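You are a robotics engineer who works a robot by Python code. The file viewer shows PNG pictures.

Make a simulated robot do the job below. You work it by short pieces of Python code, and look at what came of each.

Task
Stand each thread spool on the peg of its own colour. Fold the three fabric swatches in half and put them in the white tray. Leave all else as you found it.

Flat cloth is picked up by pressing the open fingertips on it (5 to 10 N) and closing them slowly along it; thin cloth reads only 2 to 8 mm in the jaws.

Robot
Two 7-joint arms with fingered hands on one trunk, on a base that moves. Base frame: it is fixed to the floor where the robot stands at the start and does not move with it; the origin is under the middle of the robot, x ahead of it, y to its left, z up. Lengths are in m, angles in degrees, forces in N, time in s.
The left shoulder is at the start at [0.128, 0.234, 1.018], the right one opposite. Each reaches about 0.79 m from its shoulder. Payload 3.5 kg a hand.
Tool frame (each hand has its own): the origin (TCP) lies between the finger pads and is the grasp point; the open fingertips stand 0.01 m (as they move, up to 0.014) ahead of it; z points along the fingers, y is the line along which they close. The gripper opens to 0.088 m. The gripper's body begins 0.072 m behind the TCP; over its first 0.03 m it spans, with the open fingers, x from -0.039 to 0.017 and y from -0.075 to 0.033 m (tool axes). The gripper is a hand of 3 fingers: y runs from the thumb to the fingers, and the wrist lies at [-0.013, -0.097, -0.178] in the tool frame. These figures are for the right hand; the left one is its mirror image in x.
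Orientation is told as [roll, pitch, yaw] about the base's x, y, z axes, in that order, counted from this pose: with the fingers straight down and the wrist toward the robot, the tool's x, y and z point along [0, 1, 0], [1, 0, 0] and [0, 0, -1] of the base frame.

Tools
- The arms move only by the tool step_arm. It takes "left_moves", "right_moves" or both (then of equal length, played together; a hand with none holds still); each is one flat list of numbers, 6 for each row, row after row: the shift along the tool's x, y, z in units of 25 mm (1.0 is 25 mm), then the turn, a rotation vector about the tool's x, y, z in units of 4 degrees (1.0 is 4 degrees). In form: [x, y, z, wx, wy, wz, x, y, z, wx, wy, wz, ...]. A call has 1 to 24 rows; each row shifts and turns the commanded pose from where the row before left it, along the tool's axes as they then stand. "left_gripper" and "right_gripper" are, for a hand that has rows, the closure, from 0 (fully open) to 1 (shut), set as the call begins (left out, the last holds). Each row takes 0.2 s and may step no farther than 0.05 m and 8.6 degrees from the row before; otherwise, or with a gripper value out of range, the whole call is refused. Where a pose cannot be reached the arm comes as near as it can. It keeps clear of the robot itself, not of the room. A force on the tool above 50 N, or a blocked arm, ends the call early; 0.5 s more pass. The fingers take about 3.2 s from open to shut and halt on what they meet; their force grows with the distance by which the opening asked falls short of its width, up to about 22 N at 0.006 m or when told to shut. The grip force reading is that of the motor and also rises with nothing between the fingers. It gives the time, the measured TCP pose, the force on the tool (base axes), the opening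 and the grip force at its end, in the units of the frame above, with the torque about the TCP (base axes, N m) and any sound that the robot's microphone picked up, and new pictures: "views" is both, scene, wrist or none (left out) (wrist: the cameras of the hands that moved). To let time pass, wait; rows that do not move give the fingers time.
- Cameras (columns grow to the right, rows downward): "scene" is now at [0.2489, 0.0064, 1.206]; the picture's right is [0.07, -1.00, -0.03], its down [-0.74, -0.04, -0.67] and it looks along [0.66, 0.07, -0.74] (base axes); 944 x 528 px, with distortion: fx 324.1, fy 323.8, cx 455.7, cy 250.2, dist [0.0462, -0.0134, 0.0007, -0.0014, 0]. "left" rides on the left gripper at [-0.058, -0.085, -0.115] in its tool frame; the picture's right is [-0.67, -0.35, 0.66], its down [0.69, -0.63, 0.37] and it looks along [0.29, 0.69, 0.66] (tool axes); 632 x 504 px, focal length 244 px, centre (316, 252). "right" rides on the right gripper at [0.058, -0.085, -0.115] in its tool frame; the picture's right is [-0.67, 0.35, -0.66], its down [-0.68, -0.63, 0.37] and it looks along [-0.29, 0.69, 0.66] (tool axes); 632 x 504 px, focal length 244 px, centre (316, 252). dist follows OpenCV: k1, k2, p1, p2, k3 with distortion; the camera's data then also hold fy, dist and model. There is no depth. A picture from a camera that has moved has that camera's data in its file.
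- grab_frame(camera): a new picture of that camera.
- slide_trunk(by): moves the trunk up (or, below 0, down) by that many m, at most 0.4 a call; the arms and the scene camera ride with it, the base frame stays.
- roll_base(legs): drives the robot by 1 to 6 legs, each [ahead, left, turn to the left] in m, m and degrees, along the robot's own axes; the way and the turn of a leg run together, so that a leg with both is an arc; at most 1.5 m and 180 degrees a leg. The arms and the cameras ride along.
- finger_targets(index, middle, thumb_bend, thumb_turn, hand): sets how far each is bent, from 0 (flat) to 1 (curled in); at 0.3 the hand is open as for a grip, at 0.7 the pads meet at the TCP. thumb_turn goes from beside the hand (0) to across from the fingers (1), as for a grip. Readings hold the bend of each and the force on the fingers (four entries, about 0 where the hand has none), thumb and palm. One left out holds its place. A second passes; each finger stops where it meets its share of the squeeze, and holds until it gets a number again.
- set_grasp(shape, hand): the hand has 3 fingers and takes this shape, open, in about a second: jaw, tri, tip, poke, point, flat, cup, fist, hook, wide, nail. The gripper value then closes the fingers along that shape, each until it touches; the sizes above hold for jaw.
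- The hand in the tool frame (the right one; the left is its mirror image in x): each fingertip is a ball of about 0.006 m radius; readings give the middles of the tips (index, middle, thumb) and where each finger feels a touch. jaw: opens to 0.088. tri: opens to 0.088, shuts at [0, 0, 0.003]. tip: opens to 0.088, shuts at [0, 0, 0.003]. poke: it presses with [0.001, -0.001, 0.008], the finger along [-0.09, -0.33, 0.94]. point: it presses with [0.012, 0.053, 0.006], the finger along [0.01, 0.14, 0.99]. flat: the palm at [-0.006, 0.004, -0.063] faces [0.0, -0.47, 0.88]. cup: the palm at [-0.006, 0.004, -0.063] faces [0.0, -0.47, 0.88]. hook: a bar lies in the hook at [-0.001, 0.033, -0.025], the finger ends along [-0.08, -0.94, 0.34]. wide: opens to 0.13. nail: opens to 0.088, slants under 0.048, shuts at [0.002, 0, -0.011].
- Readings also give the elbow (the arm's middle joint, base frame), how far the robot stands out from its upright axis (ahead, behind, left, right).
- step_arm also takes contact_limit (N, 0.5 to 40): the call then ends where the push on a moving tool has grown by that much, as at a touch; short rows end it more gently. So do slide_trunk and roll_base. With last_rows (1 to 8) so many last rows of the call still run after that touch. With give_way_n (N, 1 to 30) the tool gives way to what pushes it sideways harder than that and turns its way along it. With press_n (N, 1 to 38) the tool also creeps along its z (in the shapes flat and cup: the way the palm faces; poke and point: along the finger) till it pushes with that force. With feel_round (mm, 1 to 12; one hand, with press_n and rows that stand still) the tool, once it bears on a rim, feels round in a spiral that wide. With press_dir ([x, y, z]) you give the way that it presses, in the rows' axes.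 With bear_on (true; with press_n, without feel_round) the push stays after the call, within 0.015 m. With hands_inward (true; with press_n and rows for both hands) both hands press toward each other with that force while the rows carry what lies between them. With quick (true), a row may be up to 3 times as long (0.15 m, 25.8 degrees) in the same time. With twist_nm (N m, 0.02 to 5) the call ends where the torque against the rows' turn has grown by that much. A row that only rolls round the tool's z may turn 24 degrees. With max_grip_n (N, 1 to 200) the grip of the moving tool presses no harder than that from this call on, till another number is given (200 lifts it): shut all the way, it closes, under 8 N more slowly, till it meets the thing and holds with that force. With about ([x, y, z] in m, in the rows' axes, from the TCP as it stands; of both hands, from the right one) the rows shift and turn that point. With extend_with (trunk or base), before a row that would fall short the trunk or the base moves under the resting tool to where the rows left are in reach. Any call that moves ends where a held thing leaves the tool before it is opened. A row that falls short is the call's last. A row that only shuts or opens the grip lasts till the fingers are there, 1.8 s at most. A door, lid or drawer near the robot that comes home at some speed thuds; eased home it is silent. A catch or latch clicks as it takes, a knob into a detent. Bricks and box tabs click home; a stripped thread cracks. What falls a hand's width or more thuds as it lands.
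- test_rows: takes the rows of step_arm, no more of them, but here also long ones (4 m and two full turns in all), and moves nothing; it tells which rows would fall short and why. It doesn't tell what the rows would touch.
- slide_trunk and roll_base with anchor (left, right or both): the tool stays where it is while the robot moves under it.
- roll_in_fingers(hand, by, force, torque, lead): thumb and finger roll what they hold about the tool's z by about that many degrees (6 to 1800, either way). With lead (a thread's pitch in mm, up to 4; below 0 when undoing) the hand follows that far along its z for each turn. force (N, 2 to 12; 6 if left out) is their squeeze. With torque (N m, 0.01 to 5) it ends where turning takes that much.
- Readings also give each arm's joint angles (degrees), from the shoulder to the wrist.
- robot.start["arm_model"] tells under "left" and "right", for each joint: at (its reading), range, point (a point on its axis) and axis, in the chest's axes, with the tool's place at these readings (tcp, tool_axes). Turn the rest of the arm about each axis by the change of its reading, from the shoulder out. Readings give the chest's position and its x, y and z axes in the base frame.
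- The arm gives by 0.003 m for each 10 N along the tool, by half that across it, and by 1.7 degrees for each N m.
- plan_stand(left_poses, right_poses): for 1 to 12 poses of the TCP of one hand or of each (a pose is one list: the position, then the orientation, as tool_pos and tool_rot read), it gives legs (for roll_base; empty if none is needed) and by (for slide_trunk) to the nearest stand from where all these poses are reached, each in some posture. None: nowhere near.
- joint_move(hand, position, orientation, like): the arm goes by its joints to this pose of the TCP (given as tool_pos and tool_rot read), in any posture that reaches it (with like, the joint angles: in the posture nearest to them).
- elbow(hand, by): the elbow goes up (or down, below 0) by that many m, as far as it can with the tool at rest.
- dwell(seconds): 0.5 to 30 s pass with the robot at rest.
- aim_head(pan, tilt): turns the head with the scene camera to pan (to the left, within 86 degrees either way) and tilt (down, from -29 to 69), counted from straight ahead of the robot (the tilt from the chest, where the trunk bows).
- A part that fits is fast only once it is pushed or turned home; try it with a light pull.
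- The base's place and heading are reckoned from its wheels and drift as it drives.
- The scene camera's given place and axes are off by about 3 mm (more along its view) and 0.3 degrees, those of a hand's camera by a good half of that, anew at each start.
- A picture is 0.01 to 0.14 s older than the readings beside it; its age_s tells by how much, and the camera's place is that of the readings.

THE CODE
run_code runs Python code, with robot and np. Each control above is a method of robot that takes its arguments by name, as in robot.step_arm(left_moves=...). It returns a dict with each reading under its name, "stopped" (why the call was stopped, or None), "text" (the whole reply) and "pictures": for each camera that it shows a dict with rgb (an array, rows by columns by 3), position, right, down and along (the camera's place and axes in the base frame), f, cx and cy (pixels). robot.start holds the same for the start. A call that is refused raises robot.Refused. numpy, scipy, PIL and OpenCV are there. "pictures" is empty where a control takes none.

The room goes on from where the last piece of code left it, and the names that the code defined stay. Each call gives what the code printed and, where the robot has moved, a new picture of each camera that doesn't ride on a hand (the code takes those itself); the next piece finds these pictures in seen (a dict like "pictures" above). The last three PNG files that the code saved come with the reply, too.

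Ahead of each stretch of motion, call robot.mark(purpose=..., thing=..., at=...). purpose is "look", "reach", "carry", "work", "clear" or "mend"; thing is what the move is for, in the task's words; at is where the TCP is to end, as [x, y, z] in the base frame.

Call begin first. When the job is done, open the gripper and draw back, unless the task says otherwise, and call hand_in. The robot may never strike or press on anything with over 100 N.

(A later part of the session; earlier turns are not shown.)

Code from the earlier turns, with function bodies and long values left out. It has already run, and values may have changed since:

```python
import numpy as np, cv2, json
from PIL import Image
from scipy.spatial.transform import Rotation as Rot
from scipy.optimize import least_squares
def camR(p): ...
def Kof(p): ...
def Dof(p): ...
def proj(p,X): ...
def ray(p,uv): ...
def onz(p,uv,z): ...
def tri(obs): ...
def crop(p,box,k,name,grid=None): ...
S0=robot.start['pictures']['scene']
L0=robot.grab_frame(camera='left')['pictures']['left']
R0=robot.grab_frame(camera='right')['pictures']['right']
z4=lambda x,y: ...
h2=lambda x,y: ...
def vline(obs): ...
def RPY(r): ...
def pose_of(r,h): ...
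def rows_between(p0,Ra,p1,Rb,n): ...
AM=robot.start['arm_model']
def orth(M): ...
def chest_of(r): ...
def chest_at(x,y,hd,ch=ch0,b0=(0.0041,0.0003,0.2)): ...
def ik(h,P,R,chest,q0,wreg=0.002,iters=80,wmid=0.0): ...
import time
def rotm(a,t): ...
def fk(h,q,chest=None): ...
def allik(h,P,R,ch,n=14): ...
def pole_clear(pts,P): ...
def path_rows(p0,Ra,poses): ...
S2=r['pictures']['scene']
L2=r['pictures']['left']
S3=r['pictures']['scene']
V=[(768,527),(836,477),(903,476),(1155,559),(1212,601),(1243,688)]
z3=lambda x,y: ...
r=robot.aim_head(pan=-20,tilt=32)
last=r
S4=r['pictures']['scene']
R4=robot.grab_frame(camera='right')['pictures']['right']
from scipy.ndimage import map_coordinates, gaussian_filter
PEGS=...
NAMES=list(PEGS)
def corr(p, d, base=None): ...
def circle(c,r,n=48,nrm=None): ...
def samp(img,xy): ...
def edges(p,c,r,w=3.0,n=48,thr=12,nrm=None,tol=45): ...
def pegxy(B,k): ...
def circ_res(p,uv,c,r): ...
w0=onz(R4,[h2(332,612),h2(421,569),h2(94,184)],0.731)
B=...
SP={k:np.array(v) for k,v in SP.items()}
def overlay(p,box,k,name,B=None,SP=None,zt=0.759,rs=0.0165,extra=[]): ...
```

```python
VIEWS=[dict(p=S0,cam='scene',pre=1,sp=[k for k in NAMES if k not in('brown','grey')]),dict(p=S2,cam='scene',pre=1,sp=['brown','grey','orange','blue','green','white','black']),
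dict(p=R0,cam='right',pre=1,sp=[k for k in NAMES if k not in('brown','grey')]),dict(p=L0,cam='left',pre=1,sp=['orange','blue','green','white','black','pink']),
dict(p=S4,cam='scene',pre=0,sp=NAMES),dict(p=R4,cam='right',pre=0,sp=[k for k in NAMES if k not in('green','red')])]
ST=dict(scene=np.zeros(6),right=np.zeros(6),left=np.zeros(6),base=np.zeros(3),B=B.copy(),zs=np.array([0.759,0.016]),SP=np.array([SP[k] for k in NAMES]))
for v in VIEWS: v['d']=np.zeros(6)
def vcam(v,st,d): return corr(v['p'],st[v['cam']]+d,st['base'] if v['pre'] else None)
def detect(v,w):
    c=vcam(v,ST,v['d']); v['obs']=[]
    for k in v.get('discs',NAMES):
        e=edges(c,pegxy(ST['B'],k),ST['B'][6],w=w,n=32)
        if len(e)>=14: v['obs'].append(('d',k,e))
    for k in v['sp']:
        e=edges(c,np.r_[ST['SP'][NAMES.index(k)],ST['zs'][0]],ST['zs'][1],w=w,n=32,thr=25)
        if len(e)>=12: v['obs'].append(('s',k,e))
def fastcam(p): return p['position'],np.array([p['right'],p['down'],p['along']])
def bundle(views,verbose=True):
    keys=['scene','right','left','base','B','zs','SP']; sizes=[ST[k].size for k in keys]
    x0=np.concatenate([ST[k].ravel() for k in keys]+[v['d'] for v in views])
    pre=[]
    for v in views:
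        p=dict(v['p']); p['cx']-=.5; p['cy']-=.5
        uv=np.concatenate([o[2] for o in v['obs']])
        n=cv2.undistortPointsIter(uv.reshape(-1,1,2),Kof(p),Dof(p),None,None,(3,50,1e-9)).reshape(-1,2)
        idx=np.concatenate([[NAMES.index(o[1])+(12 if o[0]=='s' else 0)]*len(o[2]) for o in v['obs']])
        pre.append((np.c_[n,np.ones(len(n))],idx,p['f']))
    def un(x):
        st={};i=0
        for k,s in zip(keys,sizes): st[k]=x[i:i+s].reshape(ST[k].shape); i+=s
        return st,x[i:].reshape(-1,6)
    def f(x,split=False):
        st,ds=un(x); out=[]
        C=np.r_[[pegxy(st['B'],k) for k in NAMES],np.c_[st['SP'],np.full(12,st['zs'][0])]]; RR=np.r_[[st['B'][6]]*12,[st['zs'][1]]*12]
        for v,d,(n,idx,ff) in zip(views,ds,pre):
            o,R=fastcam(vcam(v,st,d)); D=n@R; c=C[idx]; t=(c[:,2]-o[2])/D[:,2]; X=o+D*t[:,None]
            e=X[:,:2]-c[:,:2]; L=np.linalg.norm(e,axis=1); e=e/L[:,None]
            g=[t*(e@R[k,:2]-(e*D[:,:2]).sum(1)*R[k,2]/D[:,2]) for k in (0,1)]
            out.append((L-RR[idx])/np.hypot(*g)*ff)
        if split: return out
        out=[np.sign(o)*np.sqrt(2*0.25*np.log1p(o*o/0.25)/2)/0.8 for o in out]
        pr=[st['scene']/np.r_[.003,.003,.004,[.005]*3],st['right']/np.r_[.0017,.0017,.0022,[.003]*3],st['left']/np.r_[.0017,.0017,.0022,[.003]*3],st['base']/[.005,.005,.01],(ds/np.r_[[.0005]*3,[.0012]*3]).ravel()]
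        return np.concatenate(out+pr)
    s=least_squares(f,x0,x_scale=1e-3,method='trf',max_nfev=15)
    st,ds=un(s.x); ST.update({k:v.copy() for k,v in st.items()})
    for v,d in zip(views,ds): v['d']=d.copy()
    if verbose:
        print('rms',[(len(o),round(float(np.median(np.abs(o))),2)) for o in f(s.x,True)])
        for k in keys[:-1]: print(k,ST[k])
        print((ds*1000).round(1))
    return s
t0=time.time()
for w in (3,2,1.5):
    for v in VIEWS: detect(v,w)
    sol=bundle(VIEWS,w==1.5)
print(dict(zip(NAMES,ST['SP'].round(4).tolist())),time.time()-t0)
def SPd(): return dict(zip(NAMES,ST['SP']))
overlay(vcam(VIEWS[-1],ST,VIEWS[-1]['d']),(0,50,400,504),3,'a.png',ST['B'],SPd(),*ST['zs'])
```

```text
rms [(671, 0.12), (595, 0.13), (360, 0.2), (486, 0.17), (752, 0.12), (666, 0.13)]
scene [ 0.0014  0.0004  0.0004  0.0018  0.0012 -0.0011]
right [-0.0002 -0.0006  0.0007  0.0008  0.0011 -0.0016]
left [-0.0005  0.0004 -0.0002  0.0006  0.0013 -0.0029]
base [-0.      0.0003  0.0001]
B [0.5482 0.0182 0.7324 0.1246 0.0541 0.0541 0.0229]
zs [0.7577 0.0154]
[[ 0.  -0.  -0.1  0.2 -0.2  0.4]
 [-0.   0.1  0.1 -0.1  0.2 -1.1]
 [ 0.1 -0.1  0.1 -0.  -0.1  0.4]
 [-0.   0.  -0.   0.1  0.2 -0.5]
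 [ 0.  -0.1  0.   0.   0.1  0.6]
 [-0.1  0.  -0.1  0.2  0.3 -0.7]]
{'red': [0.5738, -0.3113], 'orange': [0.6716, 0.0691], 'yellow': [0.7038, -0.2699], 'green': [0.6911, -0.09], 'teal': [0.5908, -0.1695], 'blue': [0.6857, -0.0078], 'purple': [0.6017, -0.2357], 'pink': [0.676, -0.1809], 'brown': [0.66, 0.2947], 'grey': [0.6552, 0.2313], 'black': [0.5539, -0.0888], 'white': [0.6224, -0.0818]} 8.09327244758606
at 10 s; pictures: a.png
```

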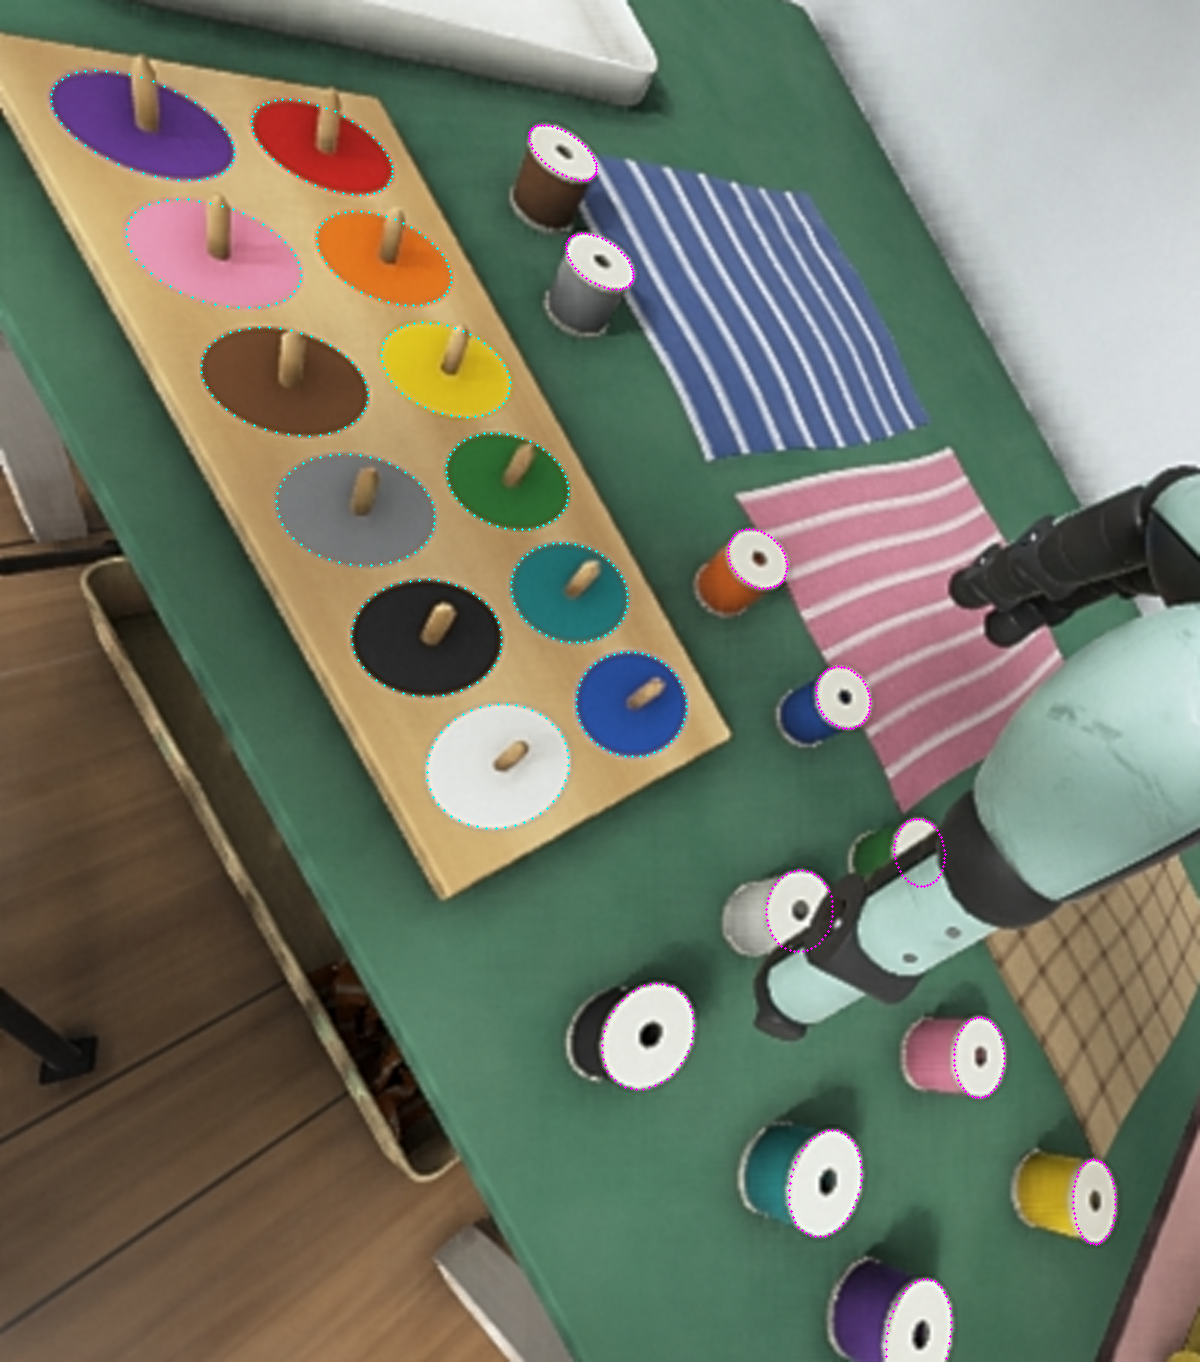

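```python
c4=vcam(VIEWS[-1],ST,VIEWS[-1]['d'])
ex=[]
for k in ['purple','pink','brown','grey']:
    P=pegxy(ST['B'],k); ex+= [circle(P,0.003,16),circle(P+[0,0,0.018],0.003,16),P[None]+[0,0,0.024]]
overlay(c4,(20,55,150,240),7,'a.png',extra=ex)
ex=[]
for k in ['black','teal','pink','white']:
    P=SPd()[k]; ex+=[circle([*P,0.7197],0.015),circle([*P,0.7577],0.004,20)]
overlay(c4,(180,330,350,470),8,'b.png',extra=ex)
chA=chest_of(last); qR=np.array(last['right_joint angles'])
for k,yaw in [('red',25),('red',10),('black',52),('purple',30),('teal',40),('orange',52),('white',52)]:
    P=np.r_[SPd()[k],0.83]
    q,err,mg,pts=ik('right',P,RPY([0,0,yaw]),chA,[20,90,-20,120,80,-50,45],wmid=0.3)
    T=[fk('right',qR+(q-qR)*s,chA) for s in np.linspace(0,1,11)]
    print(k,yaw,q.round(0),round(err,3),round(mg),pts[3].round(2)); print(np.array([t[0] for t in T]).round(2).T)
```

```text
red 25 [ 38. 144. -74. 124.  32.  11.  80.] 0.0 3 [ 0.3  -0.37  1.23]
[[ 0.56  0.53  0.51  0.5   0.51  0.52  0.54  0.56  0.57  0.57  0.57]
 [-0.03 -0.04 -0.04 -0.04 -0.05 -0.07 -0.1  -0.15 -0.2  -0.25 -0.31]
 [ 0.93  0.9   0.88  0.87  0.87  0.86  0.85  0.84  0.83  0.82  0.83]]
red 10 [ 53. 143. -79. 130.  70. -12.  62.] 0.0 4 [ 0.28 -0.4   1.21]
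[[ 0.56  0.52  0.49  0.48  0.49  0.52  0.57  0.6   0.61  0.6   0.57]
 [-0.03 -0.03 -0.02 -0.01 -0.01 -0.02 -0.05 -0.11 -0.18 -0.25 -0.31]
 [ 0.93  0.9   0.9   0.9   0.91  0.91  0.9   0.88  0.86  0.84  0.83]]
black 52 [ 37. 120. -34. 134.  88. -30.  41.] 0.0 10 [ 0.38 -0.4   1.14]
[[ 0.56  0.51  0.46  0.44  0.45  0.48  0.53  0.57  0.59  0.58  0.55]
 [-0.03 -0.01  0.02  0.04  0.06  0.07  0.06  0.03 -0.   -0.05 -0.09]
 [ 0.93  0.91  0.92  0.95  0.98  1.    0.99  0.96  0.92  0.87  0.83]]
purple 30 [ 23. 142. -51. 125.  39.   5.  83.] 0.0 5 [ 0.34 -0.35  1.23]
[[ 0.56  0.53  0.51  0.5   0.5   0.52  0.55  0.57  0.58  0.59  0.6 ]
 [-0.03 -0.03 -0.03 -0.03 -0.03 -0.04 -0.07 -0.1  -0.14 -0.19 -0.24]
 [ 0.93  0.9   0.89  0.89  0.88  0.88  0.87  0.85  0.84  0.83  0.83]]
teal 40 [ 15. 142. -36. 127.  44.   3.  79.] 0.0 5 [ 0.36 -0.33  1.23]
[[ 0.56  0.53  0.5   0.49  0.49  0.51  0.53  0.56  0.57  0.58  0.59]
 [-0.03 -0.03 -0.03 -0.02 -0.02 -0.02 -0.04 -0.06 -0.1  -0.13 -0.17]
 [ 0.93  0.9   0.9   0.9   0.9   0.89  0.89  0.87  0.86  0.84  0.83]]
orange 52 [ 69.  69. -41. 100.  90. -76.  44.] 0.0 44 [ 0.51 -0.28  0.97]
[[ 0.56  0.52  0.49  0.49  0.53  0.6   0.67  0.73  0.75  0.72  0.67]
 [-0.03  0.03  0.08  0.12  0.13  0.13  0.12  0.1   0.09  0.08  0.07]
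 [ 0.93  0.94  0.98  1.04  1.1   1.12  1.11  1.05  0.97  0.89  0.83]]
white 52 [ 23.  95.  -6. 118.  99. -58.  31.] 0.0 26 [ 0.42 -0.41  1.03]
[[ 0.56  0.51  0.47  0.47  0.5   0.56  0.63  0.68  0.7   0.67  0.62]
 [-0.03  0.01  0.05  0.07  0.09  0.08  0.06  0.02 -0.02 -0.05 -0.08]
 [ 0.93  0.93  0.95  1.    1.05  1.08  1.07  1.02  0.95  0.88  0.83]]
at 10 s; pictures: a.png, b.png
```

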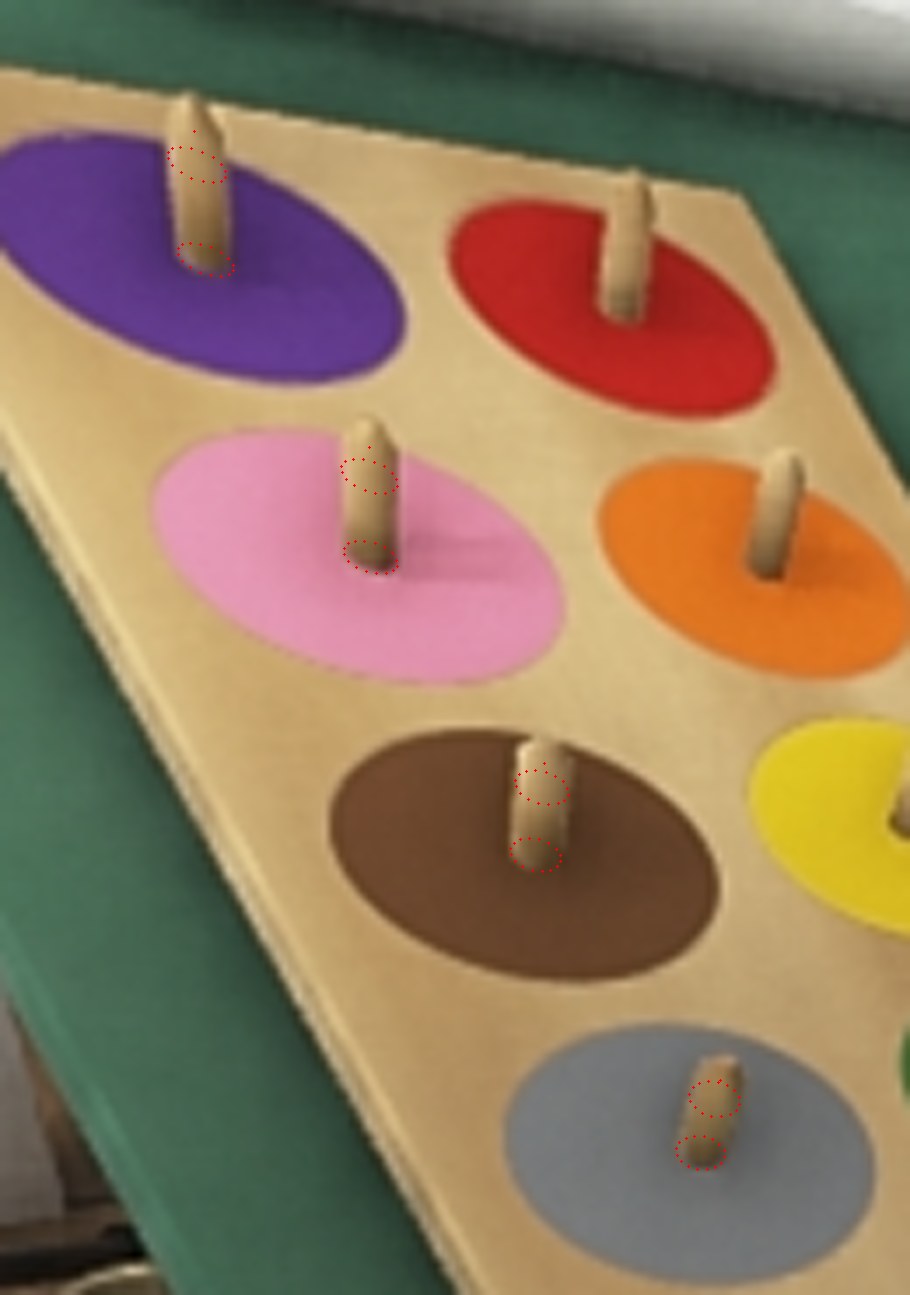

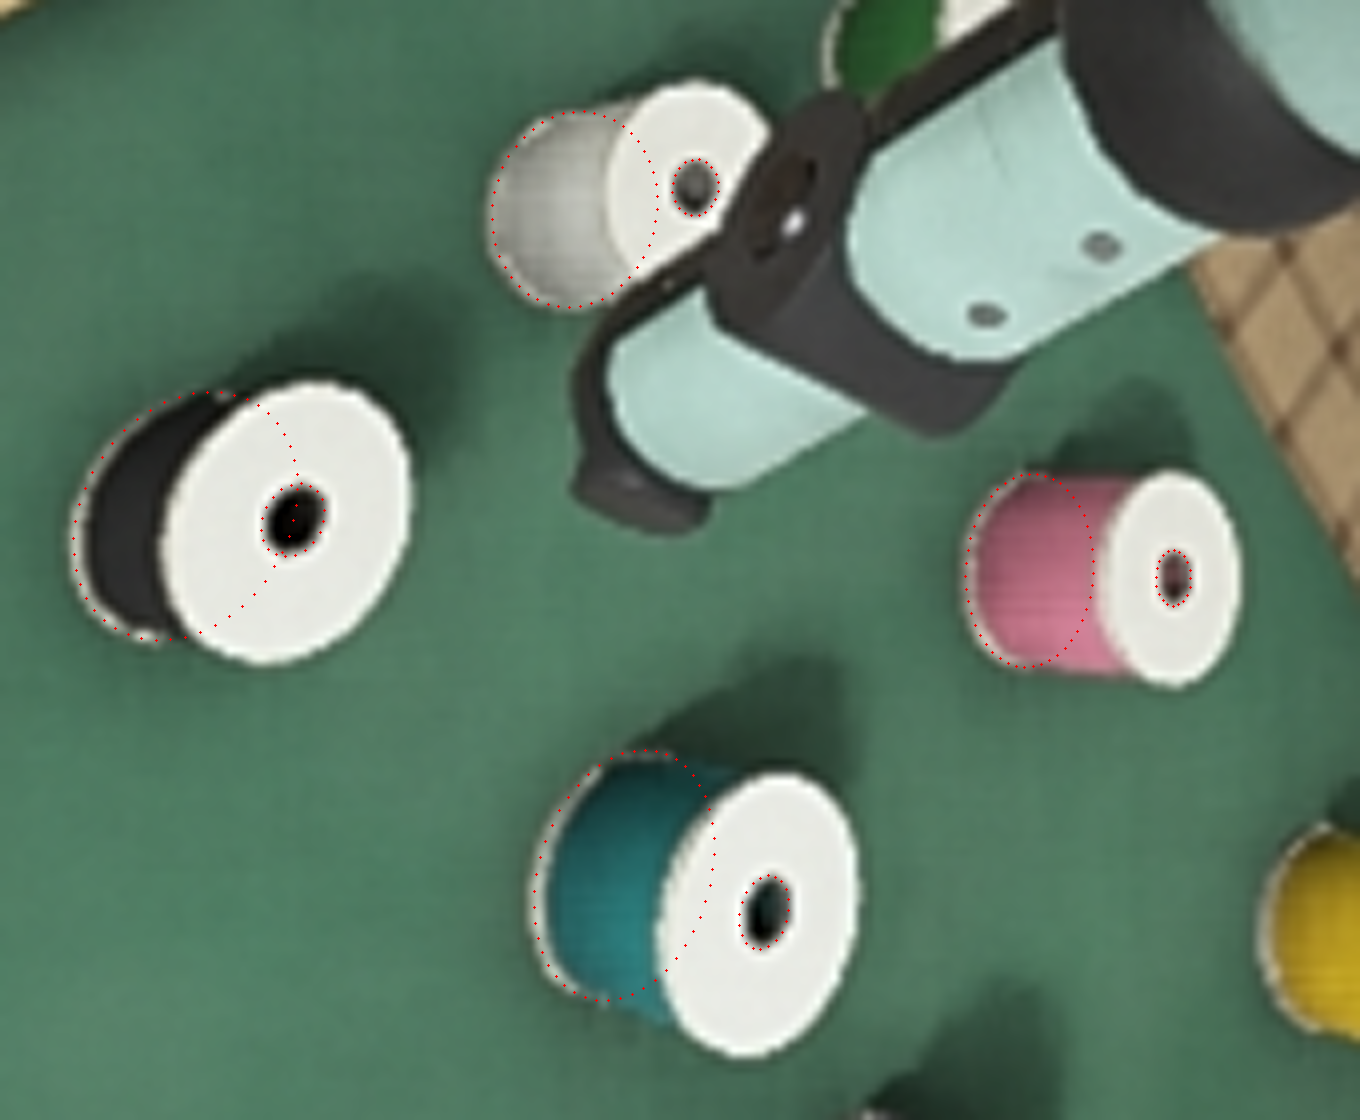

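```python
def ik_elbow(h,P,R,ch,q0,ez):
    lo,hi=np.array(AM[h]['range']).T
    def f(q):
        p,Rt,pts,_=fk(h,q,ch)
        return np.r_[p-P,0.2*Rot.from_matrix(R@Rt.T).as_rotvec(),0.05*(pts[3,2]-ez)]*100
    s=least_squares(f,np.clip(q0,lo+2,hi-2),bounds=(lo+1,hi-1)); return s.x,np.linalg.norm(s.fun[:6])/100
def simpath(h,q,ch,way,step=0.03):
    P0,Ra,_,_=fk(h,q,ch); Q=[];E=[];errs=[]
    for P1,Rb in way:
        rv=Rot.from_matrix(Ra.T@Rb).as_rotvec(); n=int(max(np.linalg.norm(P1-P0)/step,np.linalg.norm(rv)/0.1))+1
        for i in range(1,n+1):
            q,err,mg,pts=ik(h,P0+(P1-P0)*i/n,Ra@Rot.from_rotvec(rv*i/n).as_matrix(),ch,q,iters=8)
            Q.append(q);E.append(pts[3]);errs.append(err)
        P0,Ra=P1,Rb
    return np.array(Q),np.array(E),max(errs)
ORDER=['black','white','teal','purple','red','yellow','pink','green','blue','orange','grey','brown']
YAW=dict(black=52,white=52,teal=45,purple=40,red=30,yellow=25,pink=35,green=45,blue=52,orange=52,grey=52,brown=52)
for ez in (0.9,0.96):
    q,e=ik_elbow('right',np.r_[SPd()['black'],0.81],RPY([0,0,52]),chA,[20,70,0,130,90,-60,35],ez); print('start',q.round(0),e)
    for k in ORDER:
        s=SPd()[k]; g=pegxy(ST['B'],k)[:2]; Ra=RPY([0,0,YAW[k]]); Rb=RPY([0,0,52])
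        Q,E,err=simpath('right',q,chA,[(np.r_[s,0.80],Ra),(np.r_[s,0.748],Ra),(np.r_[s,0.815],Ra),(np.r_[g,0.815],Rb),(np.r_[g,0.762],Rb),(np.r_[g,0.80],Rb)])
        q=Q[-1]; print(k,Q.min(0).round(0),Q.max(0).round(0),E[:,2].min().round(2),E[:,2].max().round(2),round(err,4))
```

```text
start [ 10.  69.  16. 133.  94. -87.  42.] 2.530486553362133e-14
black [   8.   55.  -27.  125.   73. -101.   35.] [ 53.  71.  16. 133.  95. -84.  70.] 0.85 0.91 0.0
white [ 19.  62. -21. 115.  75. -96.  28.] [ 46.  75.   5. 131.  96. -75.  63.] 0.88 0.93 0.0
teal [ -9.  60. -33. 114.  74. -89.  25.] [ 59.  86.  32. 131.  98. -69.  60.] 0.89 0.98 0.0
purple [-65.  67. -29.  99.  64. -85.  16.] [ 53. 146.  86. 129. 102. -30.  96.] 0.92 1.18 0.2741
red [-65.  76.  48.  90.  72. -61.  11.] [-58. 146.  85. 129. 104. -28.  92.] 1.06 1.12 0.2878
yellow [-65. 103.  46.  91.  73. -54.  11.] [-56. 146.  81. 110. 110. -18.  79.] 1.09 1.12 0.1458
pink [-65. 108.  50. 100.  69. -61.  25.] [-55. 146.  84. 115. 101. -19.  94.] 1.09 1.12 0.2027
green [-65. 123.  52.  94.  71. -55.  17.] [-51. 146.  80. 105. 110. -18.  83.] 1.1 1.13 0.0724
blue [-65. 135.  48.  89.  66. -41.  16.] [-46. 143.  73. 112. 114. -18.  68.] 1.09 1.14 0.007
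orange [-65. 142.  48.  87.  74. -54.  31.] [-48. 146.  83. 105. 106. -22.  80.] 1.09 1.14 0.2175
grey [-65. 146.  70.  77.  63. -54.  52.] [-64. 146.  80. 114.  96. -35.  89.] 1.1 1.1 0.246
brown [-65. 146.  74.  72.  66. -57.  56.] [-65. 146.  82. 108.  95. -38.  91.] 1.1 1.1 0.3296
start [  5.  81.  14. 132.  91. -72.  42.] 1.5025886151562892e-15
black [  5.  61. -34. 126.  72. -93.  38.] [ 57.  85.  15. 133.  92. -69.  71.] 0.89 0.98 0.0
white [ 21.  69. -29. 115.  73. -87.  29.] [ 50.  90.  -5. 131.  96. -59.  65.] 0.92 1.0 0.0
teal [-56.  81. -21. 106.  66. -75.  27.] [ 39. 146.  53. 132.  97. -20.  76.] 0.96 1.18 0.0203
purple [-65.  86.  36.  99.  70. -64.  14.] [-44. 146.  86. 127. 103. -31.  96.] 1.05 1.14 0.2741
red [-65.  76.  48.  90.  72. -61.  11.] [-58. 146.  85. 129. 104. -28.  92.] 1.06 1.12 0.2878
yellow [-65. 103.  46.  91.  73. -54.  11.] [-56. 146.  81. 110. 110. -18.  79.] 1.09 1.12 0.1458
pink [-65. 108.  50. 100.  69. -61.  25.] [-55. 146.  84. 115. 101. -19.  94.] 1.09 1.12 0.2027
green [-65. 123.  52.  94.  71. -55.  17.] [-51. 146.  80. 105. 110. -18.  83.] 1.1 1.13 0.0724
blue [-65. 135.  48.  89.  66. -41.  16.] [-46. 143.  73. 112. 114. -18.  68.] 1.09 1.14 0.007
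orange [-65. 142.  48.  87.  74. -54.  31.] [-48. 146.  83. 105. 106. -22.  80.] 1.09 1.14 0.2175
grey [-65. 146.  70.  77.  63. -54.  52.] [-64. 146.  80. 114.  96. -35.  89.] 1.1 1.1 0.246
brown [-65. 146.  74.  72.  66. -57.  56.] [-65. 146.  82. 108.  95. -38.  91.] 1.1 1.1 0.3296
at 10 s; pictures: none, as the robot has not moved
```

```python
def cyc(q,order,YAW,pegyaw=52,show=True):
    for k in order:
        s=SPd()[k]; g=pegxy(ST['B'],k)[:2]; Ra=RPY([0,0,YAW[k]]); Rb=RPY([0,0,pegyaw])
        Q,E,err=simpath('right',q,chA,[(np.r_[s,0.80],Ra),(np.r_[s,0.748],Ra),(np.r_[s,0.815],Ra),(np.r_[g,0.815],Rb),(np.r_[g,0.762],Rb),(np.r_[g,0.80],Rb)])
        q=Q[-1]; print('  ',k,Q.min(0).round(0),Q.max(0).round(0),E[:,2].min().round(2),E[:,2].max().round(2),round(err,4))
    return q
O2=['red','purple','yellow','teal','pink','green','blue','orange','black','white','grey','brown']
print('branch1'); cyc(qR,O2,dict(black=40,white=40,teal=25,purple=15,red=5,yellow=5,pink=20,green=30,blue=40,orange=45,grey=52,brown=52))
for ez in (0.82,0.87):
  for Y in (YAW,{k:52 for k in NAMES}):
    q,e=ik_elbow('right',np.r_[SPd()['red'],0.81],RPY([0,0,Y['red']]),chA,[-20,60,40,120,110,-80,25],ez); print('start',ez,q.round(0),e)
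    cyc(q,O2,Y)
```

```text
branch1
   red [  46.   33. -102.   82. -163.   18. -156.] [  92.  141.  -21.  140. -116.   90.  -90.] 0.94 1.2 0.0
   purple [  43.   32.  -73.   91. -163.   23. -153.] [  89.  133.  -36.  136. -131.   98.  -95.] 0.92 1.19 0.0011
   yellow [  27.   39.  -60.  100. -162.   31. -161.] [  86.  121.  -27.  124. -108.   94. -122.] 0.92 1.14 0.0
   teal [ -55.   56.  -50.  106. -154.   22. -159.] [  74.  146.   53.  132. -111.   86. -102.] 0.94 1.19 0.0231
   pink [ -65.  108.   36.  103. -141.   28. -145.] [ -39.  146.   84.  117. -119.   60. -111.] 1.09 1.15 0.2028
   green [ -65.  124.   53.   99. -134.   27. -144.] [ -53.  146.   80.  106. -111.   56. -124.] 1.1 1.13 0.0725
   blue [ -65.  134.   55.   93. -127.   25. -150.] [ -52.  143.   73.  112. -103.   42. -129.] 1.09 1.13 0.0056
   orange [ -65.  139.   56.   89. -131.   27. -149.] [ -54.  146.   82.  105. -103.   54. -124.] 1.09 1.12 0.2175
   black [ -65.  108.   54.   99. -152.   38. -138.] [ -55.  143.   79.  132. -128.   51. -115.] 1.1 1.12 0.0004
   white [ -65.  116.   54.  113. -143.   29. -147.] [ -53.  136.   63.  125. -118.   43. -118.] 1.1 1.12 0.0
   grey [ -65.  136.   60.   77. -141.   35. -152.] [ -55.  146.   80.  119. -108.   54. -116.] 1.1 1.12 0.246
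   brown [ -65.  146.   74.   72. -141.   39. -149.] [ -65.  146.   82.  108. -110.   57. -116.] 1.1 1.1 0.3296
start 0.82 [  -4.   45.   56.  121.  105. -113.   28.] 2.0348060295247807e-13
   red [  -4.   19.  -35.   81.   57. -117.   17.] [ 76.  56.  57. 133. 106. -94.  74.] 0.78 0.88 0.0
   purple [  -1.   23.  -43.   90.   61. -113.   17.] [ 77.  65.  42. 131. 103. -96.  79.] 0.81 0.88 0.0
   yellow [   5.   27.  -40.   96.   68. -110.   22.] [ 72.  74.  30. 121.  94. -78.  77.] 0.86 0.92 0.0
   teal [  -8.   45.  -33.  108.   74. -100.   25.] [ 64.  83.  32. 127.  98. -72.  65.] 0.88 0.97 0.0
   pink [  -0.   37.  -50.  104.   66. -101.   30.] [ 78.  95.  16. 122.  97. -56.  80.] 0.88 1.02 0.0
   green [ 33.  42. -47. 101.  72. -99.  27.] [ 74.  86. -17. 115.  97. -59.  78.] 0.89 0.99 0.0
   blue [ 47.  59. -38.  99.  77. -86.  29.] [ 64.  76. -26. 120.  94. -66.  60.] 0.92 0.96 0.0
   orange [ 55.  37. -49.  93.  67. -93.  39.] [ 80.  71. -32. 113.  87. -72.  69.] 0.9 0.94 0.0
   black [-52.  44. -47. 101.  53. -92.  47.] [ 75. 146.  50. 133.  81. -19.  95.] 0.91 1.18 0.0116
   white [-47. 121.  20. 111.  48. -32.  22.] [-21. 141.  45. 126. 103. -11.  92.] 1.12 1.17 0.0
   grey [-65. 144.  37.  77.  63. -54.  52.] [-36. 146.  80. 120.  96. -26.  89.] 1.1 1.17 0.246
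   brown [-65. 146.  74.  72.  66. -57.  56.] [-65. 146.  82. 108.  95. -38.  91.] 1.1 1.1 0.3296
start 0.82 [   0.   46.   57.  112.  121. -123.   11.] 2.589083371812806e-16
   red [   0.   17.  -31.   81.   55. -124.    2.] [ 75.  50.  58. 129. 122. -96.  64.] 0.78 0.87 0.0
   purple [   4.   20.  -40.   89.   59. -115.    7.] [  75.   57.   43.  129.  112. -102.   75.] 0.8 0.87 0.0
   yellow [  15.   24.  -36.   84.   67. -110.  -10.] [ 70.  66.  31. 118. 112. -92.  72.] 0.84 0.89 0.0
   teal [  -1.   42.  -29.  108.   74. -103.   15.] [ 62.  74.  31. 125. 104. -82.  63.] 0.86 0.92 0.0
   pink [  11.   35.  -48.   99.   66. -104.    3.] [ 76.  80.  17. 120. 109. -72.  80.] 0.87 0.95 0.0
   green [  31.   40.  -44.   99.   72. -101.   16.] [ 72.  81. -10. 114. 101. -65.  76.] 0.89 0.96 0.0
   blue [ 45.  58. -35.  99.  77. -88.  28.] [ 62.  74. -23. 119.  93. -69.  59.] 0.91 0.94 0.0
   orange [ 53.  36. -47.  93.  67. -94.  39.] [ 79.  69. -28. 113.  86. -75.  68.] 0.89 0.93 0.0
   black [-52.  42. -44. 101.  53. -94.  43.] [ 74. 146.  50. 133.  84. -19.  95.] 0.9 1.18 0.0116
   white [-47. 121.  20. 111.  48. -32.  22.] [-21. 141.  45. 126. 103. -11.  92.] 1.12 1.17 0.0
   grey [-65. 144.  37.  77.  63. -54.  52.] [-36. 146.  80. 120.  96. -26.  89.] 1.1 1.17 0.246
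   brown [-65. 146.  74.  72.  66. -57.  56.] [-65. 146.  82. 108.  95. -38.  91.] 1.1 1.1 0.3296
start 0.87 [-16.  52.  54. 121. 102. -95.  24.] 1.1262964706208883e-13
   red [ -16.   24.  -43.   81.   62. -106.   16.] [ 80.  73.  55. 133. 103. -90.  76.] 0.83 0.92 0.0
   purple [ -16.   28.  -52.   90.   64. -103.   17.] [ 82.  89.  42. 132. 102. -70.  82.] 0.88 0.99 0.0
   yellow [ -65.   33.  -49.   95.   71. -101.   22.] [ 78. 146.  78. 122. 103. -23.  81.] 0.9 1.17 0.1458
   teal [-65.  97.  51. 102.  69. -47.  24.] [-59. 146.  77. 122.  96. -22.  71.] 1.09 1.11 0.0013
   pink [-65. 108.  50. 101.  69. -61.  25.] [-55. 146.  84. 115. 101. -19.  94.] 1.09 1.12 0.2027
   green [-65. 123.  52.  94.  71. -55.  17.] [-51. 146.  80. 105. 110. -18.  83.] 1.1 1.13 0.0724
   blue [-65. 135.  48.  89.  66. -41.  16.] [-46. 143.  73. 112. 114. -18.  68.] 1.09 1.14 0.007
   orange [-65. 142.  48.  87.  74. -54.  31.] [-48. 146.  83. 105. 106. -22.  80.] 1.09 1.14 0.2175
   black [-65. 107.  54.  99.  56. -50.  42.] [-55. 143.  79. 129.  84. -27.  87.] 1.1 1.12 0.0004
   white [-63. 116.  52. 110.  56. -41.  25.] [-52. 136.  63. 125.  99. -19.  81.] 1.1 1.12 0.0
   grey [-65. 137.  58.  77.  63. -54.  52.] [-54. 146.  80. 119.  96. -35.  89.] 1.1 1.12 0.246
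   brown [-65. 146.  74.  72.  66. -57.  56.] [-65. 146.  82. 108.  95. -38.  91.] 1.1 1.1 0.3296
start 0.87 [ -12.   54.   54.  112.  119. -102.    2.] 6.953085721957872e-14
   red [ -13.   24.  -42.   81.   61. -104.   -6.] [ 80.  69.  54. 129. 120. -90.  68.] 0.83 0.9 0.0
   purple [ -12.   27.  -51.   90.   64. -103.    1.] [ 82.  83.  41. 129. 111. -73.  79.] 0.87 0.97 0.0
   yellow [  -1.   33.  -48.   83.   70. -100.  -20.] [ 77.  95.  21. 119. 125. -54.  77.] 0.89 1.02 0.0
   teal [-56.  53. -53. 106.  66. -89. -16.] [ 70. 146.  53. 126. 129.  -8.  76.] 0.92 1.18 0.0203
   pink [-65. 109.  43.  94.  69. -61. -37.] [-45. 146.  84. 113. 146. -21.  94.] 1.1 1.15 0.2027
   green [-65. 124.  40.  91.  71. -54. -12.] [-41. 146.  80. 105. 128. -18.  82.] 1.1 1.16 0.0724
   blue [-65. 135.  48.  89.  66. -41.  16.] [-46. 143.  73. 112. 114. -18.  68.] 1.09 1.14 0.007
   orange [-65. 142.  48.  87.  74. -54.  31.] [-48. 146.  83. 105. 106. -22.  80.] 1.09 1.14 0.2175
   black [-65. 107.  54.  99.  56. -50.  42.] [-55. 143.  79. 129.  84. -27.  87.] 1.1 1.12 0.0004
   white [-63. 116.  52. 110.  56. -41.  25.] [-52. 136.  63. 125.  99. -19.  81.] 1.1 1.12 0.0
   grey [-65. 137.  58.  77.  63. -54.  52.] [-54. 146.  80. 119.  96. -35.  89.] 1.1 1.12 0.246
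   brown [-65. 146.  74.  72.  66. -57.  56.] [-65. 146.  82. 108.  95. -38.  91.] 1.1 1.1 0.3296
at 10 s; pictures: none, as the robot has not moved
```

```python
O3=['black','white','teal','red','purple','yellow','pink','green','blue','orange','grey','brown']
Y52={k:52 for k in NAMES}
for first,O,ez,zh in (('black',O3,0.86,0.85),('red',['red','purple','black','teal','white','yellow','pink','green','blue','orange','grey','brown'],0.83,0.85)):
    q,e=ik_elbow('right',np.r_[SPd()[first],zh],RPY([0,0,52]),chA,[-20,60,40,120,110,-80,25],ez); print(first,q.round(0),e)
    T=[fk('right',qR+(q-qR)*s,chA) for s in np.linspace(0,1,11)]
    print(np.array([t[0] for t in T]).round(2).T); print('elbow',np.array([t[2][3] for t in T]).round(2).T); print('cam',np.array([t[0]+t[1]@[0.058,-0.085,-0.115] for t in T]).round(2).T)
    q1=q
    for k in O:
        s=SPd()[k]; g=pegxy(ST['B'],k)[:2]; Ra=RPY([0,0,52])
        Q,E,err=simpath('right',q1,chA,[(np.r_[s,0.80],Ra),(np.r_[s,0.748],Ra),(np.r_[s,0.815],Ra),(np.r_[g,0.815],Ra),(np.r_[g,0.762],Ra),(np.r_[g,0.80],Ra)])
        q1=Q[-1]; print('  ',k,Q.min(0).round(0),Q.max(0).round(0),E[E[:,2].argmin()].round(2),E[:,2].max().round(2),round(err,4))
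```

```text
black [  20.   60.   22.  133.  106. -111.   50.] 5.220939195109345e-13
[[ 0.56  0.5   0.44  0.43  0.47  0.54  0.62  0.66  0.66  0.62  0.55]
 [-0.03  0.04  0.09  0.1   0.09  0.06  0.03 -0.   -0.03 -0.06 -0.09]
 [ 0.93  0.94  1.    1.08  1.15  1.18  1.14  1.07  0.98  0.9   0.85]]
elbow [[ 0.45  0.46  0.46  0.46  0.46  0.46  0.45  0.44  0.43  0.41  0.4 ]
 [-0.37 -0.37 -0.37 -0.37 -0.36 -0.37 -0.37 -0.37 -0.37 -0.38 -0.38]
 [ 1.07  1.05  1.03  1.01  0.99  0.96  0.94  0.92  0.9   0.88  0.86]]
cam [[ 0.46  0.44  0.45  0.49  0.54  0.58  0.58  0.56  0.52  0.48  0.46]
 [-0.02 -0.01 -0.   -0.02 -0.04 -0.06 -0.08 -0.09 -0.09 -0.1  -0.12]
 [ 1.04  1.08  1.12  1.15  1.14  1.1   1.04  0.99  0.97  0.96  0.96]]
   black [  13.   40.  -15.  125.   73. -117.   32.] [  47.   55.   21.  134.  101. -107.   68.] [ 0.33 -0.35  0.78] 0.84 0.0
   white [  22.   45.   -9.  115.   77. -113.   26.] [  41.   55.   15.  131.   97. -101.   62.] [ 0.38 -0.33  0.8 ] 0.84 0.0
   teal [   7.   43.  -15.  114.   73. -109.   17.] [  51.   58.   33.  131.  106. -101.   58.] [ 0.32 -0.38  0.8 ] 0.85 0.0
   red [ -11.   23.  -40.   81.   60. -106.   -4.] [ 79.  66.  55. 129. 120. -91.  68.] [ 0.26 -0.42  0.82] 0.89 0.0
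   purple [  -9.   26.  -49.   90.   63. -104.    2.] [ 81.  78.  41. 129. 111. -78.  79.] [ 0.3  -0.44  0.86] 0.94 0.0
   yellow [   2.   32.  -46.   83.   69. -101.  -18.] [ 76.  89.  22. 119. 122. -62.  76.] [ 0.51 -0.18  0.89] 1.0 0.0
   pink [ -3.  38. -53.  99.  67. -99.  -5.] [ 80. 104.  11. 120. 120. -43.  81.] [ 0.51 -0.13  0.89] 1.07 0.0
   green [ 37.  44. -50.  99.  72. -95.  15.] [ 76.  89. -23. 114. 104. -54.  78.] [ 0.51 -0.24  0.91] 1.0 0.0
   blue [ 50.  62. -42.  99.  76. -82.  29.] [ 66.  79. -32. 120.  94. -62.  60.] [ 0.51 -0.26  0.93] 0.97 0.0
   orange [ 58.  39. -53.  93.  68. -90.  40.] [ 82.  74. -36. 113.  87. -69.  69.] [ 0.51 -0.13  0.91] 0.96 0.0
   grey [ 64.  38. -50.  76.  70. -92.  48.] [ 83.  61. -47. 123.  80. -73.  78.] [ 0.51 -0.12  0.91] 0.94 0.0
   brown [ 70.  26. -52.  57.  69. -96.  42.] [ 90.  56. -48. 116.  78. -69.  81.] [ 0.51 -0.19  0.9 ] 0.95 0.0
red [   5.   50.   61.  112.  130. -134.   22.] 2.850123746914059e-13
[[ 0.56  0.5   0.46  0.48  0.55  0.65  0.73  0.75  0.72  0.65  0.57]
 [-0.03  0.04  0.09  0.08  0.02 -0.07 -0.15 -0.21 -0.25 -0.28 -0.31]
 [ 0.93  0.96  1.05  1.16  1.24  1.24  1.17  1.06  0.96  0.89  0.85]]
elbow [[ 0.45  0.46  0.46  0.46  0.45  0.44  0.43  0.41  0.38  0.35  0.32]
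 [-0.37 -0.37 -0.37 -0.37 -0.37 -0.37 -0.38 -0.39 -0.4  -0.4  -0.41]
 [ 1.07  1.04  1.02  0.99  0.96  0.94  0.91  0.88  0.86  0.84  0.83]]
cam [[ 0.46  0.45  0.47  0.52  0.58  0.63  0.64  0.61  0.57  0.52  0.48]
 [-0.02 -0.01 -0.02 -0.06 -0.12 -0.17 -0.21 -0.24 -0.26 -0.3  -0.34]
 [ 1.04  1.1   1.16  1.2   1.19  1.14  1.06  1.01  0.98  0.97  0.97]]
   red [   6.   11.  -24.   81.   51. -139.    8.] [ 72.  45.  60. 130. 127. -99.  60.] [ 0.3  -0.34  0.76] 0.85 0.0
   purple [  12.   14.  -33.   89.   55. -125.   10.] [  71.   46.   46.  129.  114. -105.   71.] [ 0.32 -0.34  0.76] 0.84 0.0
   black [  14.   17.  -29.  100.   63. -123.   32.] [  66.   49.   21.  134.  100. -111.   70.] [ 0.33 -0.33  0.77] 0.83 0.0
   teal [  10.   39.  -11.  114.   73. -118.   17.] [  50.   53.   35.  130.  107. -105.   62.] [ 0.32 -0.36  0.78] 0.83 0.0
   white [  22.   44.   -7.  115.   77. -112.   26.] [  45.   54.   15.  131.   97. -101.   62.] [ 0.38 -0.33  0.8 ] 0.84 0.0
   yellow [  18.   31.  -26.   84.   65. -110.   -8.] [  64.   60.   36.  129.  109. -102.   62.] [ 0.47 -0.15  0.82] 0.87 0.0
   pink [  18.   28.  -38.  100.   63. -113.    6.] [ 70.  61.  25. 120. 105. -95.  76.] [ 0.38 -0.37  0.83] 0.87 0.0
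   green [  30.   33.  -34.   98.   70. -110.   16.] [ 66.  65.   5. 114.  97. -85.  72.] [ 0.48 -0.22  0.84] 0.89 0.0
   blue [ 39.  48. -24.  98.  78. -99.  26.] [ 56.  62.  -9. 119.  90. -84.  57.] [ 0.45 -0.31  0.85] 0.89 0.0
   orange [  47.   30.  -37.   93.   64. -103.   36.] [ 73.  57. -15. 112.  84. -86.  65.] [ 0.47 -0.25  0.85] 0.88 0.0
   grey [  52.   30.  -34.   75.   64. -109.   42.] [ 76.  47. -29. 122.  81. -83.  75.] [ 0.47 -0.23  0.84] 0.9 0.0
   brown [  58.   21.  -35.   56.   60. -113.   37.] [ 85.  43. -30. 115.  77. -76.  76.] [ 0.47 -0.17  0.83] 0.92 0.0
at 10 s; pictures: none, as the robot has not moved
```

```python
YW=52.0
def over(xy,z,yaw=YW,off=(-0.002,0)):
    # TCP that puts tool point off over xy
    R=RPY([0,0,yaw]); return np.r_[xy,z]-R@np.array([off[0],off[1],0]),R
P,R=over(SPd()['black'],0.85)
q,e=ik_elbow('right',P,R,chA,[20,60,22,133,106,-111,50],0.88); print(q.round(0))
robot.mark(purpose='reach',thing='black thread spool',at=[float(P[0]),float(P[1]),0.748])
try:
    r=robot.joint_move(hand='right',position=[float(x) for x in P],orientation=[0,0,YW],like=[float(x) for x in q]); last=r
    print(r['text'])
    R5=robot.grab_frame(camera='right')['pictures']['right']
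    crop(R5,(0,0,632,504),2,'b.png',50)
except robot.Refused as e: print('refused',e)
```

```text
[  18.   64.   21.  133.  104. -105.   49.]
time_s: 14.7
left_tool_pos: [0.1216, 0.6447, 0.8846]
left_tool_rot: [-0.2, 0.1, 74.4]
left_contact_force: [-0.1, 1.5, 0.4]
left_wrist_torque: [-0.09, 0.14, 0.01]
left_width: 0.0876
left_finger_force: 0.0
left_shape: jaw
left_bend: [0.3, 0.3, 0.3, 0.97]
left_finger forces: [0.0, 0.0, 0.0, 0.0, 0.0, 0.0]
left_fingertips: [[-0.0053, 0.0492, 0.0025], [0.0088, 0.0502, 0.0028], [-0.0002, -0.0502, 0.0012]]
left_joint angles: [68.2, 131.1, -65.6, 123.3, 90.2, -60.7, 92.8]
left_elbow: [-0.167, 0.443, 1.162]
right_tool_pos: [0.5528, -0.0875, 0.85]
right_tool_rot: [-0.1, 0.2, 51.9]
right_contact_force: [-0.3, 0.7, -1.5]
right_wrist_torque: [-0.05, -0.04, -0.05]
right_width: 0.0878
right_finger_force: 0.1
right_shape: jaw
right_bend: [0.3, 0.3, 0.3, 0.97]
right_finger forces: [0.0, 0.0, 0.1, 0.0, 0.0, 0.0]
right_fingertips: [[0.0059, 0.0488, 0.0023], [-0.0096, 0.0504, 0.0025], [0.0, -0.05, -0.0001]]
right_joint angles: [15.8, 68.5, 20.9, 134.0, 103.3, -99.5, 48.5]
right_elbow: [0.395, -0.406, 0.899]
trunk travel left (down, up): [-0.107, 0.348]
robot x, y, heading: [0.0049, -0.0261, 29.4]
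stands out: [0.51, 0.26, 0.58, 0.6]
chest position: [0.0653, 0.0051, 1.0176]
chest axes: [[0.826, 0.4681, -0.314], [-0.4931, 0.87, -0.0002], [0.2731, 0.155, 0.9494]]
head pan, tilt: [-19.9, 32.0]
at 15 s; pictures: scene, b.png
```

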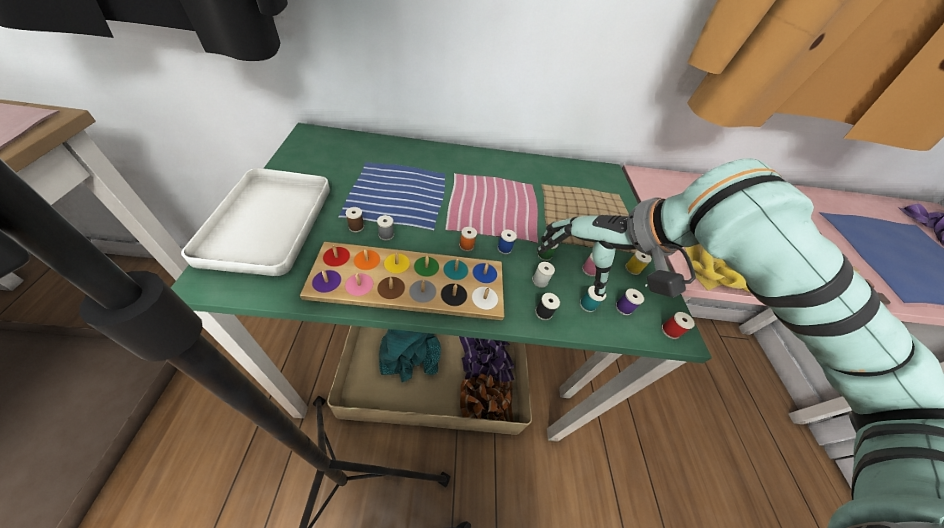

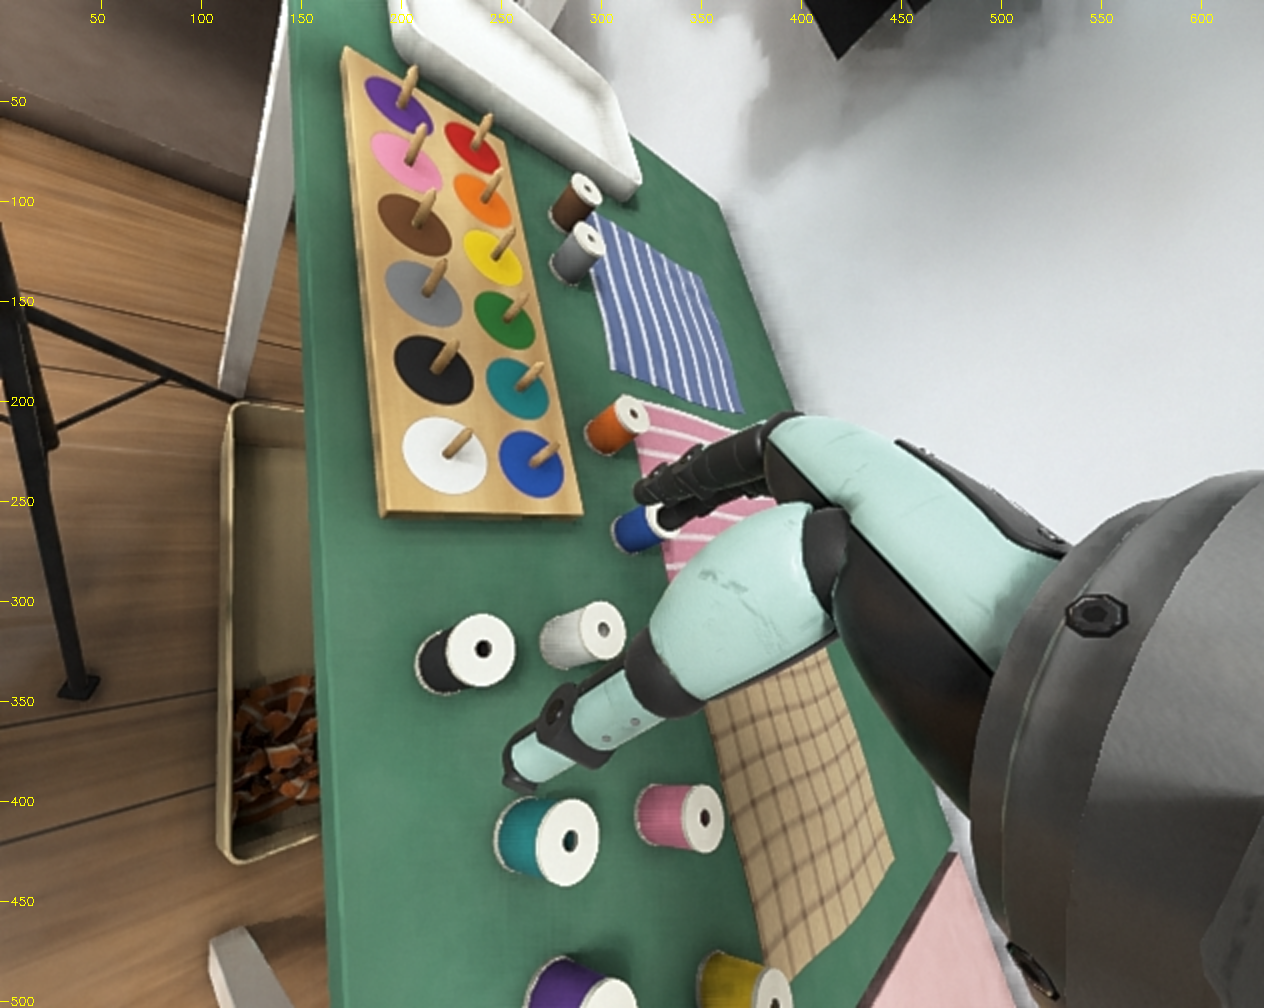

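```python
VIEWS.append(dict(p=R5,cam='right',pre=0,sp=['black','white','teal','pink','orange','grey','brown'],d=np.zeros(6)))
for w in (2.5,1.5):
    detect(VIEWS[-1],w); sol=bundle(VIEWS,w==1.5)
print(SPd()['black'])
CMD={}
def cmd_of(h='right'):
    return CMD[h]
CMD['right']=over(SPd()['black'],0.85); CMD['right']=(P.copy(),R.copy())
def go(poses,grip=None,h='right',views=None,**kw):
    global last
    p0,Ra=CMD[h]
    a={h+'_moves':path_rows(p0,Ra,poses)}
    if grip is not None: a[h+'_gripper']=float(grip)
    if views: a['views']=views
    r=robot.step_arm(**a,**kw); last=r
    CMD[h]=(np.array(poses[-1][0],float),poses[-1][1]) if not r['stopped'] else pose_of(r,h)
    return r
def brief(r,h='right'):
    print('t',r['time_s'],'stop',r['stopped'],'pos',r[h+'_tool_pos'],r[h+'_tool_rot'],'err',((np.array(r[h+'_tool_pos'])-CMD[h][0])*1000).round(1),'F',r[h+'_contact_force'],'w',r[h+'_width'],'gf',r[h+'_finger_force'],r[h+'_finger forces'],'\n   q',r[h+'_joint angles'],'elb',r[h+'_elbow'],'tips',r[h+'_fingertips'])
    for l in r['text'].split('\n'):
        if not l.startswith(('left_','right_','time_s','trunk travel','robot x','stands out','chest','head pan','left joints','right joints')): print('   |',l)
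def clo(w): return float(np.clip(1-w/0.088,0,1))
Pg,Rg=over(SPd()['black'],0.750)
zs=[0.842,0.83,0.815,0.80,0.787,0.776,0.767,0.759,0.753,0.750]
r=go([(np.r_[Pg[:2],z],Rg) for z in zs],grip=clo(0.048),views='wrist'); brief(r)
R6=r['pictures']['right']
crop(R6,(150,170,450,440),4,'a.png',20)
```

```text
rms [(671, 0.12), (595, 0.14), (360, 0.2), (486, 0.16), (752, 0.12), (666, 0.13), (579, 0.14)]
scene [ 0.0014  0.0006  0.0004  0.0016  0.0014 -0.001 ]
right [-0.0006 -0.0007  0.0003  0.0002  0.0008 -0.002 ]
left [-0.0006  0.0005 -0.0006  0.0006  0.0012 -0.0029]
base [-0.      0.0005  0.0002]
B [0.5477 0.0185 0.733  0.1247 0.054  0.054  0.0228]
zs [0.7584 0.0154]
[[ 0.1 -0.  -0.1  0.2 -0.2  0.4]
 [-0.   0.1  0.1 -0.1  0.1 -1. ]
 [ 0.  -0.1  0.1  0.  -0.2  0.6]
 [-0.1  0.  -0.   0.1  0.2 -0.5]
 [ 0.  -0.1  0.  -0.   0.2  0.6]
 [-0.1 -0.1 -0.1  0.2  0.2 -0.4]
 [-0.   0.1 -0.1 -0.2  0.1 -0.4]]
[ 0.5533 -0.0884]
t 16.9 stop None pos [0.5522, -0.0869, 0.7497] [-0.1, 0.2, 51.9] err [ 0.4  0.3 -0.3] F [1.2, -0.3, -0.5] w 0.0478 gf 0.0 [0.0, 0.0, 0.0, 0.1, 0.0, 0.0] 
   q [9.7, 52.3, 13.0, 131.7, 83.9, -93.9, 35.5] elb [0.346, -0.388, 0.821] tips [[0.0048, 0.03, 0.0041], [-0.0089, 0.0304, 0.0039], [0.0, -0.0311, 0.0035]]
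at 17 s; pictures: scene, a.png
```

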